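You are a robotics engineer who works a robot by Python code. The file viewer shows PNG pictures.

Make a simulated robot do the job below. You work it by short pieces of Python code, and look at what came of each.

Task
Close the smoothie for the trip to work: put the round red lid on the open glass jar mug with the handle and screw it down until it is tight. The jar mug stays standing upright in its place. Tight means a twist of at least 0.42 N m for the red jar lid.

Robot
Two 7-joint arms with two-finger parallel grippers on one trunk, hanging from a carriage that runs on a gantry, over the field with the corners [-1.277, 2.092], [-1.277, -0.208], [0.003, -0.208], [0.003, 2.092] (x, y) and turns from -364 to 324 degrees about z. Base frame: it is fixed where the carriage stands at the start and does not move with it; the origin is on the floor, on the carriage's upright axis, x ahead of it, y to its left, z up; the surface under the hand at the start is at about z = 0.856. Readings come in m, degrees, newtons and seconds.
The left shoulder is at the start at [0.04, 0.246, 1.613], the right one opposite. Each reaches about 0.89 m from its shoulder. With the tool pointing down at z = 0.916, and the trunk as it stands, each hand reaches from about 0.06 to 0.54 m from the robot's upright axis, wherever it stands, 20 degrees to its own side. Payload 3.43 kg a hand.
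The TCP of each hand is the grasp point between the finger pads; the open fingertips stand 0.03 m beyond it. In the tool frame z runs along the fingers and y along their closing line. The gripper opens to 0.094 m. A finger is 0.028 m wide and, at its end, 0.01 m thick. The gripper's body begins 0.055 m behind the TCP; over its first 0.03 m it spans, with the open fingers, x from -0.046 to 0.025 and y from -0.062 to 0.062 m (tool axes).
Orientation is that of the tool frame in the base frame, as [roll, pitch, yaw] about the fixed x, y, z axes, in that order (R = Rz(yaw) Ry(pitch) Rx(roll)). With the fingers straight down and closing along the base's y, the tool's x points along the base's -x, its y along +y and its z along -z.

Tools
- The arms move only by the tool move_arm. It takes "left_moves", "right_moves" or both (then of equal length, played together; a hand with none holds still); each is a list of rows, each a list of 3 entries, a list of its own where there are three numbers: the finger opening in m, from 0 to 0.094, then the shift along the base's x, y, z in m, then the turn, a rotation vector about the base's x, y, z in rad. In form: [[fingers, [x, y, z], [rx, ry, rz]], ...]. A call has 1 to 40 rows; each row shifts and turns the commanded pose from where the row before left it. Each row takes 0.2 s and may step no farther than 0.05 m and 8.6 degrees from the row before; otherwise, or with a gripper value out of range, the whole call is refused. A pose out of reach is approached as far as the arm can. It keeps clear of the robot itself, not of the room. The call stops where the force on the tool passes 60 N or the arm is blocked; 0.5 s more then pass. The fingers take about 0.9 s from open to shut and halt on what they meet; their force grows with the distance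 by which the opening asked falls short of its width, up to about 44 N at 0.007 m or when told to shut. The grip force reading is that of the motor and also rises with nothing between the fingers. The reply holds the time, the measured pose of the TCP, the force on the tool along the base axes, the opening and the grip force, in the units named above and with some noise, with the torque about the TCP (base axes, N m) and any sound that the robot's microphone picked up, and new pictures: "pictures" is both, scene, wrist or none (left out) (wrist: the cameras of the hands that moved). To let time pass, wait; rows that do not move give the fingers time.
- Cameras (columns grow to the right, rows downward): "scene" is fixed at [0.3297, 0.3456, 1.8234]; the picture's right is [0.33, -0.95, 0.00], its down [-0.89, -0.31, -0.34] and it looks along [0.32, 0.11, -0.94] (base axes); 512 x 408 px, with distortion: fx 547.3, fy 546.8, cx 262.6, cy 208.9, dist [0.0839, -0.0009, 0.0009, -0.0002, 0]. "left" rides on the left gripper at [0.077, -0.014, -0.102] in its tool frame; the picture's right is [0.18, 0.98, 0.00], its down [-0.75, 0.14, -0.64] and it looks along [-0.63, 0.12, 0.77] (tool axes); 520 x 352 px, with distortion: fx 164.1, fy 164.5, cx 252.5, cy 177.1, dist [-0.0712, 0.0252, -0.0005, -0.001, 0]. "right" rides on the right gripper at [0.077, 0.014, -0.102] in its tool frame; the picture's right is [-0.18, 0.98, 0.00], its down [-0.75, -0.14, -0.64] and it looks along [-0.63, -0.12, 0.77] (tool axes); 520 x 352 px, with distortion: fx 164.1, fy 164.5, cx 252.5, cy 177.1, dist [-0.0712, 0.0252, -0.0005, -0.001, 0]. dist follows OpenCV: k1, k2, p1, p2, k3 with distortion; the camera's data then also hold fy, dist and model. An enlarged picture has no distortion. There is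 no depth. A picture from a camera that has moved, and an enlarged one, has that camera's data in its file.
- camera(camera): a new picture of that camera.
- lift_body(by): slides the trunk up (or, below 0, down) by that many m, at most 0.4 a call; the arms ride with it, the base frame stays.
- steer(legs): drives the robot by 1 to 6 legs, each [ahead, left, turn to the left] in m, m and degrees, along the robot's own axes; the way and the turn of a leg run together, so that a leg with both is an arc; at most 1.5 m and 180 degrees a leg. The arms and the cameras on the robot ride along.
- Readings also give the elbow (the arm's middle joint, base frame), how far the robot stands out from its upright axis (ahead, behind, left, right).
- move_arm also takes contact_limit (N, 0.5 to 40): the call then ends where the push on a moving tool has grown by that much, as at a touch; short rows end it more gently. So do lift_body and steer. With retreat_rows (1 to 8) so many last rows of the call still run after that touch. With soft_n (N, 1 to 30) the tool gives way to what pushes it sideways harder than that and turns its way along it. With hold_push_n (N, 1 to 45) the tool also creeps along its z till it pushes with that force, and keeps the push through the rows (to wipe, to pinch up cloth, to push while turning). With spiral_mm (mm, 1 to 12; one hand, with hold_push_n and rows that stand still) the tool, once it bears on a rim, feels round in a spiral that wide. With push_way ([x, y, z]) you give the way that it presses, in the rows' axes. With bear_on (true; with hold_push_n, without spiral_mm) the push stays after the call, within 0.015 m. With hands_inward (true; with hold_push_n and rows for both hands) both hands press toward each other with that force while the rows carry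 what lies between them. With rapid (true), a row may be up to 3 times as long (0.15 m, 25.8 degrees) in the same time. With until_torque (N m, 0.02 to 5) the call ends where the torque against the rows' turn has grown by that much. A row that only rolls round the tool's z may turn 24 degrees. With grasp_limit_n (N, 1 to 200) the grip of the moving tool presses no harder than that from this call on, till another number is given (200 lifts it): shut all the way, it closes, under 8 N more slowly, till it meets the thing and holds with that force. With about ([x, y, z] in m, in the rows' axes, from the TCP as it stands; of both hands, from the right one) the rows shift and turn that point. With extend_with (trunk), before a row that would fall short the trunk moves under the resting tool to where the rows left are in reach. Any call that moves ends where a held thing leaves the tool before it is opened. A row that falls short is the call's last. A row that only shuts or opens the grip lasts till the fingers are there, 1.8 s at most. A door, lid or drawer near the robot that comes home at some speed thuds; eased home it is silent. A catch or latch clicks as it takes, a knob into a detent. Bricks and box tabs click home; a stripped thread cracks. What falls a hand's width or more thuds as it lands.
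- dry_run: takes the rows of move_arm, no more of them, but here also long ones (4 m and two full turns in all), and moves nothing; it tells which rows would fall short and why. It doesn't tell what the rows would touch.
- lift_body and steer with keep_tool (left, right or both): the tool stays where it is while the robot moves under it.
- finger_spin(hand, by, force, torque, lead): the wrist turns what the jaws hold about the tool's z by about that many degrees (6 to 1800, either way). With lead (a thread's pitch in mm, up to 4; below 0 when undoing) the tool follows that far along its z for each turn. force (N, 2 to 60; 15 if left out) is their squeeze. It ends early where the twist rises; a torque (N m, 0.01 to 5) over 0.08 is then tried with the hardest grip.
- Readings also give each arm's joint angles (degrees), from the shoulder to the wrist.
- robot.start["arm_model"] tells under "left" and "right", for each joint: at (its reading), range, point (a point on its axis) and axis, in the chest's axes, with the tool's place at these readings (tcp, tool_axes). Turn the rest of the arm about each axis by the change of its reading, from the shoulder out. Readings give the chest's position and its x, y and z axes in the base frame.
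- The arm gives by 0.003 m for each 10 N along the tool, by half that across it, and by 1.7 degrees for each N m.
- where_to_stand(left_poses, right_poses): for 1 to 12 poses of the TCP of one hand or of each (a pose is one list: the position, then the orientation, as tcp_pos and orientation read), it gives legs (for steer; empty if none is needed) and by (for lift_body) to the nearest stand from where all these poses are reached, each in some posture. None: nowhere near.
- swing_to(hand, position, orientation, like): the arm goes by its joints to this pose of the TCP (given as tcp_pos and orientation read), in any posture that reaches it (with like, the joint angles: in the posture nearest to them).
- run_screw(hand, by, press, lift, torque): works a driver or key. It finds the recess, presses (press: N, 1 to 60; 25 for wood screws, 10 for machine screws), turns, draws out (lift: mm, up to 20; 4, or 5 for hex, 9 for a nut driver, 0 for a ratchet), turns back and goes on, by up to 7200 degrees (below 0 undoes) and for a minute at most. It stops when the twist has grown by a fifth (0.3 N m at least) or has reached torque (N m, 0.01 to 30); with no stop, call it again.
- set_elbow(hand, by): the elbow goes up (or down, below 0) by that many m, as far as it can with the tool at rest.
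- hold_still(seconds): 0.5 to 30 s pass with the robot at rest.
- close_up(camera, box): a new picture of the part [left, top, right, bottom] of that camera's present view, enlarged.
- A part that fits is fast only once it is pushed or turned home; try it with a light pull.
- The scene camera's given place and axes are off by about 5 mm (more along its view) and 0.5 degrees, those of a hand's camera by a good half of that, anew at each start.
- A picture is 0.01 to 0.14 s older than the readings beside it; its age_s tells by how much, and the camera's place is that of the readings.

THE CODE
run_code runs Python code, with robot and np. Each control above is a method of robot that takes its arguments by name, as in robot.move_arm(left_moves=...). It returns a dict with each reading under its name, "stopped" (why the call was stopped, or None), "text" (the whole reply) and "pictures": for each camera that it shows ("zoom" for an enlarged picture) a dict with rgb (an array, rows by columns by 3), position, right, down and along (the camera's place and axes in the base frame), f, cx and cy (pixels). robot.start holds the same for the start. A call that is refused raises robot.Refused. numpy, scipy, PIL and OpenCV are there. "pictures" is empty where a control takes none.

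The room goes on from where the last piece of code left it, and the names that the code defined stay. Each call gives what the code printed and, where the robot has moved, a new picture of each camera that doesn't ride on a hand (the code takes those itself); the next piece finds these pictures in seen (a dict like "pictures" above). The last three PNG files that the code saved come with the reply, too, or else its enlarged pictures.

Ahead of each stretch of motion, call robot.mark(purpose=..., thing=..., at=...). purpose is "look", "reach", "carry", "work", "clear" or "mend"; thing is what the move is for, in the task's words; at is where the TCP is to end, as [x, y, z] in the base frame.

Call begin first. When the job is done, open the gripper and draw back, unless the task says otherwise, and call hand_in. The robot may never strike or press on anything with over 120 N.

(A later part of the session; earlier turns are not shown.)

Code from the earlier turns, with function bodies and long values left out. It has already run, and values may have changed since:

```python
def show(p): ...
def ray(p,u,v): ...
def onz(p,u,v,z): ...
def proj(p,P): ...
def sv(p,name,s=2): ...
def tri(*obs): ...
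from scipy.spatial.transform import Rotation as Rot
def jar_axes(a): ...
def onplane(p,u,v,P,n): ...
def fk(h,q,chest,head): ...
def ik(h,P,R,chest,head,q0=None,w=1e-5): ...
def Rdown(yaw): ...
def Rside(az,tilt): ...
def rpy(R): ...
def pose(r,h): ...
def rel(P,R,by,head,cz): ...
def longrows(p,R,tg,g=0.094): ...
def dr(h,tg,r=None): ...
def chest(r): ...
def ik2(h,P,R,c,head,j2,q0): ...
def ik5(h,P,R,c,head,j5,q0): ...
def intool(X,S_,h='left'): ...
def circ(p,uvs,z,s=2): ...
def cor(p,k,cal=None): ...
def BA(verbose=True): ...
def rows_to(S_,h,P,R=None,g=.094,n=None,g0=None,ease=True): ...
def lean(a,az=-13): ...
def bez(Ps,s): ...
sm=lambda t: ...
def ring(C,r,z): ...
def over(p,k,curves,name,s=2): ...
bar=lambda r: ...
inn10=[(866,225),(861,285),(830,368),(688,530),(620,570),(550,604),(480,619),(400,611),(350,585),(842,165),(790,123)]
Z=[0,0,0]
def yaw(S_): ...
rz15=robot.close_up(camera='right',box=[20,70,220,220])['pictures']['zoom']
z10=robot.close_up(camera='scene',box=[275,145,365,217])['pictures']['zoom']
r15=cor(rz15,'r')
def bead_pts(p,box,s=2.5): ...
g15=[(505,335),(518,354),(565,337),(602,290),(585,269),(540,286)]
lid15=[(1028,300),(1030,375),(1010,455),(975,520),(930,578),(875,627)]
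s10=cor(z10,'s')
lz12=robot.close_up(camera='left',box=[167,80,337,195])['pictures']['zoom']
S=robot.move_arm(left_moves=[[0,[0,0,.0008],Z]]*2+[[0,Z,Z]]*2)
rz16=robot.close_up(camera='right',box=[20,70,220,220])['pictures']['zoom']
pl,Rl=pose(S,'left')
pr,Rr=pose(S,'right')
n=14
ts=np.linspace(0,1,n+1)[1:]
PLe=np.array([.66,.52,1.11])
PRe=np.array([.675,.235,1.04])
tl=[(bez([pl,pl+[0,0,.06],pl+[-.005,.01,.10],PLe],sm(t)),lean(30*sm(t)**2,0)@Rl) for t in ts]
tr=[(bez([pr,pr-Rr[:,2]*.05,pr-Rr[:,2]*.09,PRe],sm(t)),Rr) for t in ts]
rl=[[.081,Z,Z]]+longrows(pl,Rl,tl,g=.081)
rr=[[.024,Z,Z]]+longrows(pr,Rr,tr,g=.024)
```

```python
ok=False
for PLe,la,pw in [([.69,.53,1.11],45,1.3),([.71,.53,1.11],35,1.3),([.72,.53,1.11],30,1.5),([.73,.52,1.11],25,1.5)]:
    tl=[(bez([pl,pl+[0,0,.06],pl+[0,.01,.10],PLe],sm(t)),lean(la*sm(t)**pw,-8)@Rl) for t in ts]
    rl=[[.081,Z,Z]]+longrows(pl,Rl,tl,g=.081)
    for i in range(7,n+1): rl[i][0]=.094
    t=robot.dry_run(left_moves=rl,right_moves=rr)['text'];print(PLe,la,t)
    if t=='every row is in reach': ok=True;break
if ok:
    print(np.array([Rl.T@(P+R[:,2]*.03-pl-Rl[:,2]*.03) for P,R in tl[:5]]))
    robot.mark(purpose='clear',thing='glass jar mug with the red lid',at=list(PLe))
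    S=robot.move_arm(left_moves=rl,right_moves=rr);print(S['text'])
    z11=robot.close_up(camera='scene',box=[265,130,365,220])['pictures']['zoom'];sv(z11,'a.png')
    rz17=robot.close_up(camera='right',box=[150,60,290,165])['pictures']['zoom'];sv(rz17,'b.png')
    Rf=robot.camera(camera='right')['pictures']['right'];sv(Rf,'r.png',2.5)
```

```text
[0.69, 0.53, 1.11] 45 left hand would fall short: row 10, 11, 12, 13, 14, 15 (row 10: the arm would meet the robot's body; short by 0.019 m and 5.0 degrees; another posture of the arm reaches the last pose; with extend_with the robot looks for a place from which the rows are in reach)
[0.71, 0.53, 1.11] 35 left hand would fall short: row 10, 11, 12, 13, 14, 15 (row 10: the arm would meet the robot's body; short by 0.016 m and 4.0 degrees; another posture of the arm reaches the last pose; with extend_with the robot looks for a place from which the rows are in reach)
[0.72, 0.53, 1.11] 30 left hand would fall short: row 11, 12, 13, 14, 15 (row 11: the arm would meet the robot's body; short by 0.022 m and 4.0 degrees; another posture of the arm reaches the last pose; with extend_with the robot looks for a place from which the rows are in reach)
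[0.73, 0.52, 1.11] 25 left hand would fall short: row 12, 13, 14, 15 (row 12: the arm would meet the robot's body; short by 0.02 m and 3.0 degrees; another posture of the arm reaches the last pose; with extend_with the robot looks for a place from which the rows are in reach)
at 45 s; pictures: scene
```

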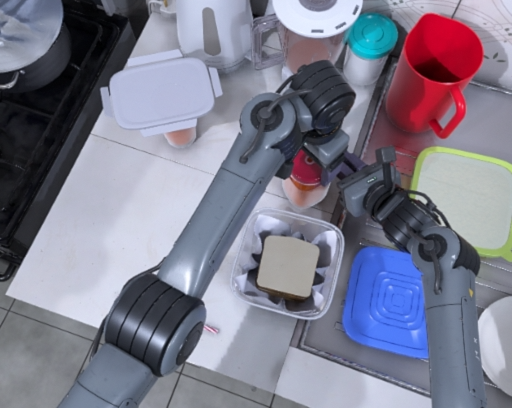

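```python
for PLe,la,az,dy in [([.72,.42,1.11],25,-13,0),([.72,.42,1.11],25,-13,30),([.72,.50,1.11],30,-13,40),([.72,.50,1.11],30,10,0),([.72,.50,1.11],30,-25,0),([.72,.50,1.11],30,-8,-40),([.72,.41,1.10],15,-13,0)]:
    tl=[(bez([pl,pl+[0,0,.06],pl+[0,.005,.09],PLe],sm(t)),lean(la*sm(t)**1.5,az)@Rot.from_euler('z',dy*sm(t)**2,degrees=True).as_matrix()@Rl) for t in ts]
    rl=[[.081,Z,Z]]+longrows(pl,Rl,tl,g=.081)
    print(PLe,la,az,dy,robot.dry_run(left_moves=rl,right_moves=rr)['text'][:130])
```

```text
[0.72, 0.42, 1.11] 25 -13 0 every row is in reach
[0.72, 0.42, 1.11] 25 -13 30 every row is in reach
[0.72, 0.5, 1.11] 30 -13 40 every row is in reach
[0.72, 0.5, 1.11] 30 10 0 left hand would fall short: row 11, 12, 13, 14, 15 (row 11: the arm would meet the robot's body; short by 0.016 m and 3.0 degrees;
[0.72, 0.5, 1.11] 30 -25 0 left hand would fall short: row 11, 12, 13, 14, 15 (row 11: the arm would meet the robot's body; short by 0.017 m and 4.0 degrees;
[0.72, 0.5, 1.11] 30 -8 -40 left hand would fall short: row 10, 11, 12, 13, 14, 15 (row 10: the arm would meet the robot's body; short by 0.008 m and 3.0 degr
[0.72, 0.41, 1.1] 15 -13 0 every row is in reach
at 45 s; pictures: scene
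```

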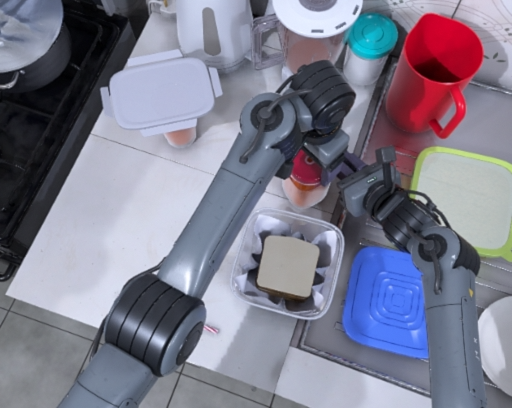

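```python
PLe=[.72,.50,1.11]
tl=[(bez([pl,pl+[0,0,.06],pl+[0,.005,.09],PLe],sm(t)),lean(30*sm(t)**1.5,-13)@Rot.from_euler('z',40*sm(t)**2,degrees=True).as_matrix()@Rl) for t in ts]
rl=[[.081,Z,Z]]+longrows(pl,Rl,tl,g=.081)
for i in range(7,n+1): rl[i][0]=.094
t=robot.dry_run(left_moves=rl,right_moves=rr)['text'];print(t)
if t=='every row is in reach':
    robot.mark(purpose='clear',thing='glass jar mug with the red lid',at=PLe)
    S=robot.move_arm(left_moves=rl[:1],right_moves=rr[:1]);print(S['stopped'],S['left_grip_width'],S['right_grip_width'],S['left_force'],S['right_force'])
    if S['left_grip_width']>.078 and S['right_grip_width']>.02:
        S=robot.move_arm(left_moves=rl[1:],right_moves=rr[1:]);print(S['text'])
    z11=robot.close_up(camera='scene',box=[265,130,365,220])['pictures']['zoom'];sv(z11,'a.png')
    rz17=robot.close_up(camera='right',box=[150,55,290,160])['pictures']['zoom'];sv(rz17,'b.png')
    Rf=robot.camera(camera='right')['pictures']['right'];sv(Rf,'r.png',2.5)
```

```text
every row is in reach
None 0.0808 0.024 [-0.1, 0.3, -0.7] [-0.4, 0.0, -0.3]
t: 49.9
left_tcp_pos: [0.721, 0.5003, 1.1115]
left_orientation: [-165.4, 27.2, -162.9]
left_force: [0.7, 0.6, 0.2]
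left_moment: [-0.02, -0.01, -0.03]
left_grip_width: 0.0941
left_gripper_force: 0.1
left_joint angles: [60.9, -8.8, 26.0, 70.5, -65.7, -107.2, 64.4]
left_elbow: [0.3616, 0.4994, 1.0922]
right_tcp_pos: [0.6753, 0.2361, 1.0396]
right_orientation: [-179.8, -61.8, 48.9]
right_force: [0.1, 0.3, -0.7]
right_moment: [-0.01, -0.02, -0.02]
right_grip_width: 0.094
right_gripper_force: 0.0
right_joint angles: [53.4, 23.3, -38.2, 81.0, -53.1, -16.8, -124.6]
right_elbow: [0.2879, -0.0695, 1.0619]
left joints allow a turn about the tool's z of: [30.0, -210.0]
right joints allow a turn about the tool's z of: [260.0, -110.0]
trunk travel left (down, up): [-0.385, 0.396]
robot x, y, heading: [-0.0009, 0.3106, -3.6]
stands out: [0.748, 0.094, 0.363, 0.445]
chest position: [-0.0012, 0.311, 1.2328]
chest axes: [[0.9981, -0.0616, 0.0], [0.0616, 0.9981, 0.0], [0.0, 0.0, 1.0]]
at 50 s; pictures: scene, a.png, b.png, r.png
```

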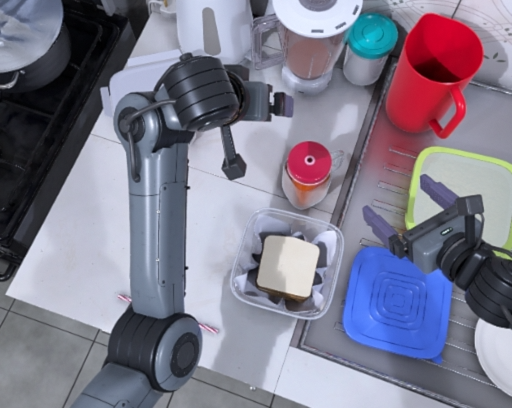

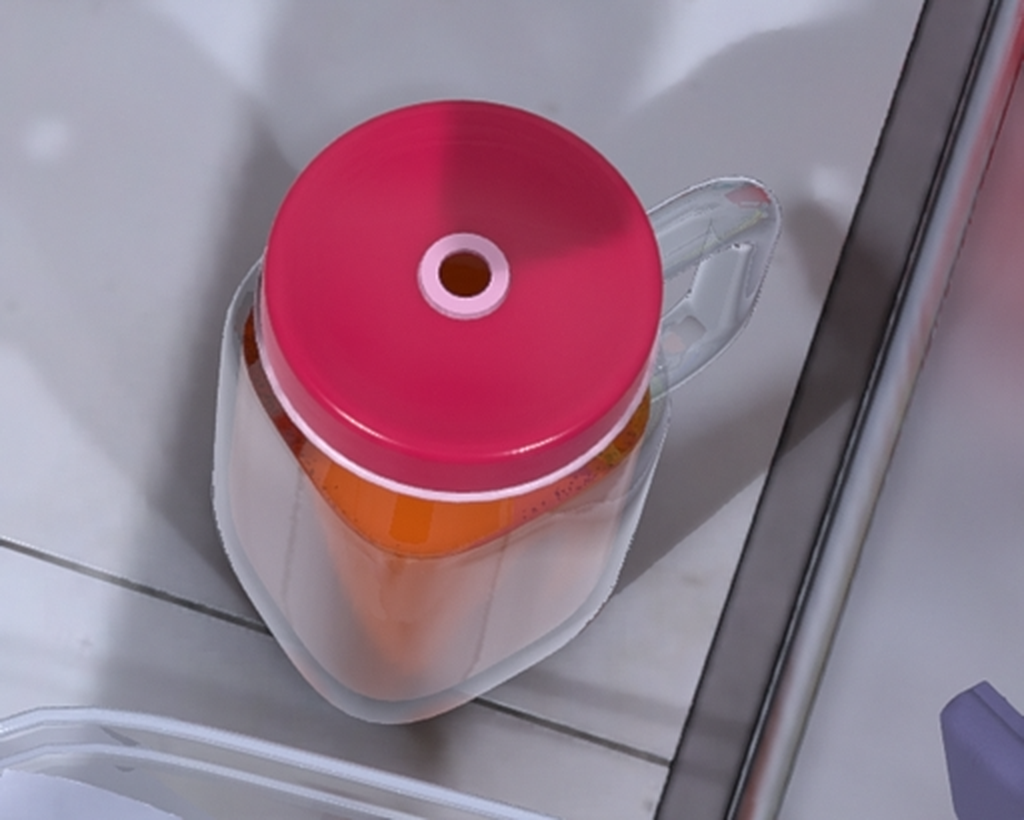

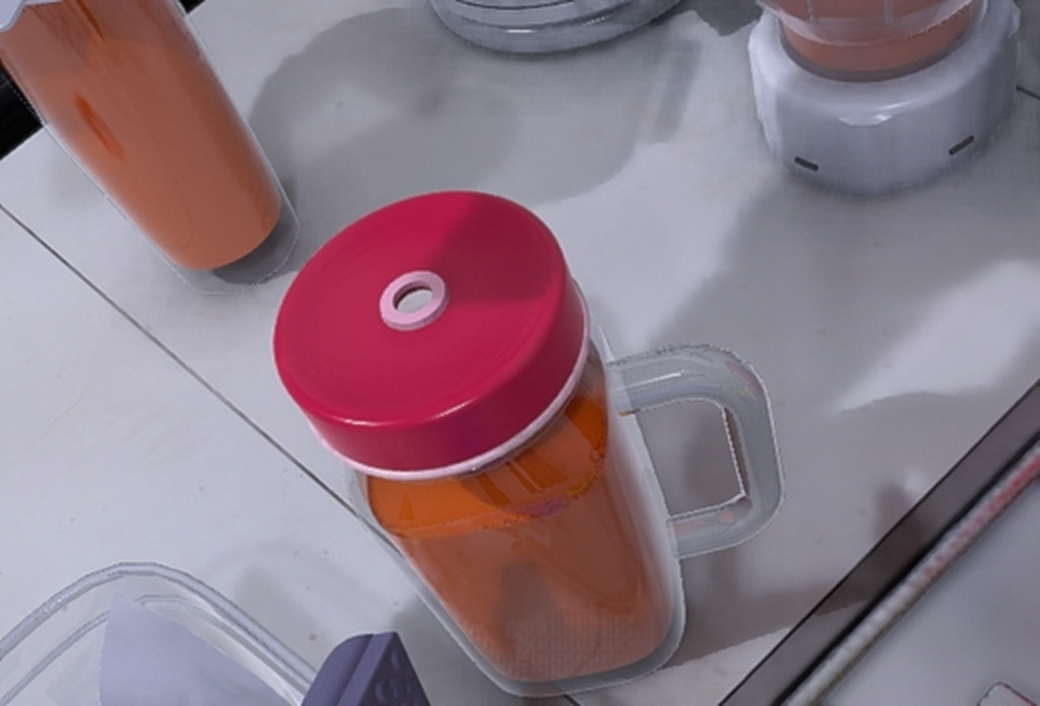

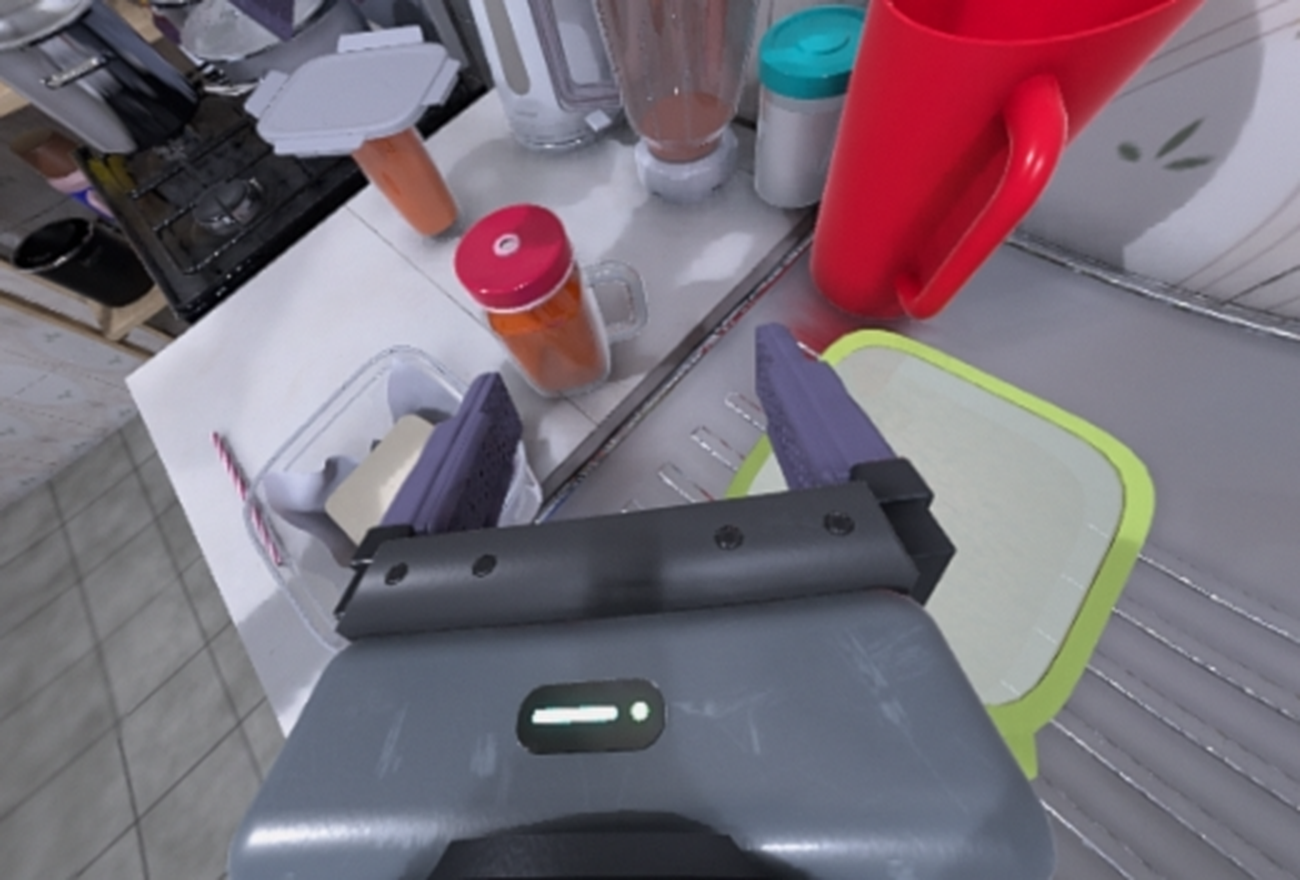

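Request:
hand_in()

```text
Handed in.
```

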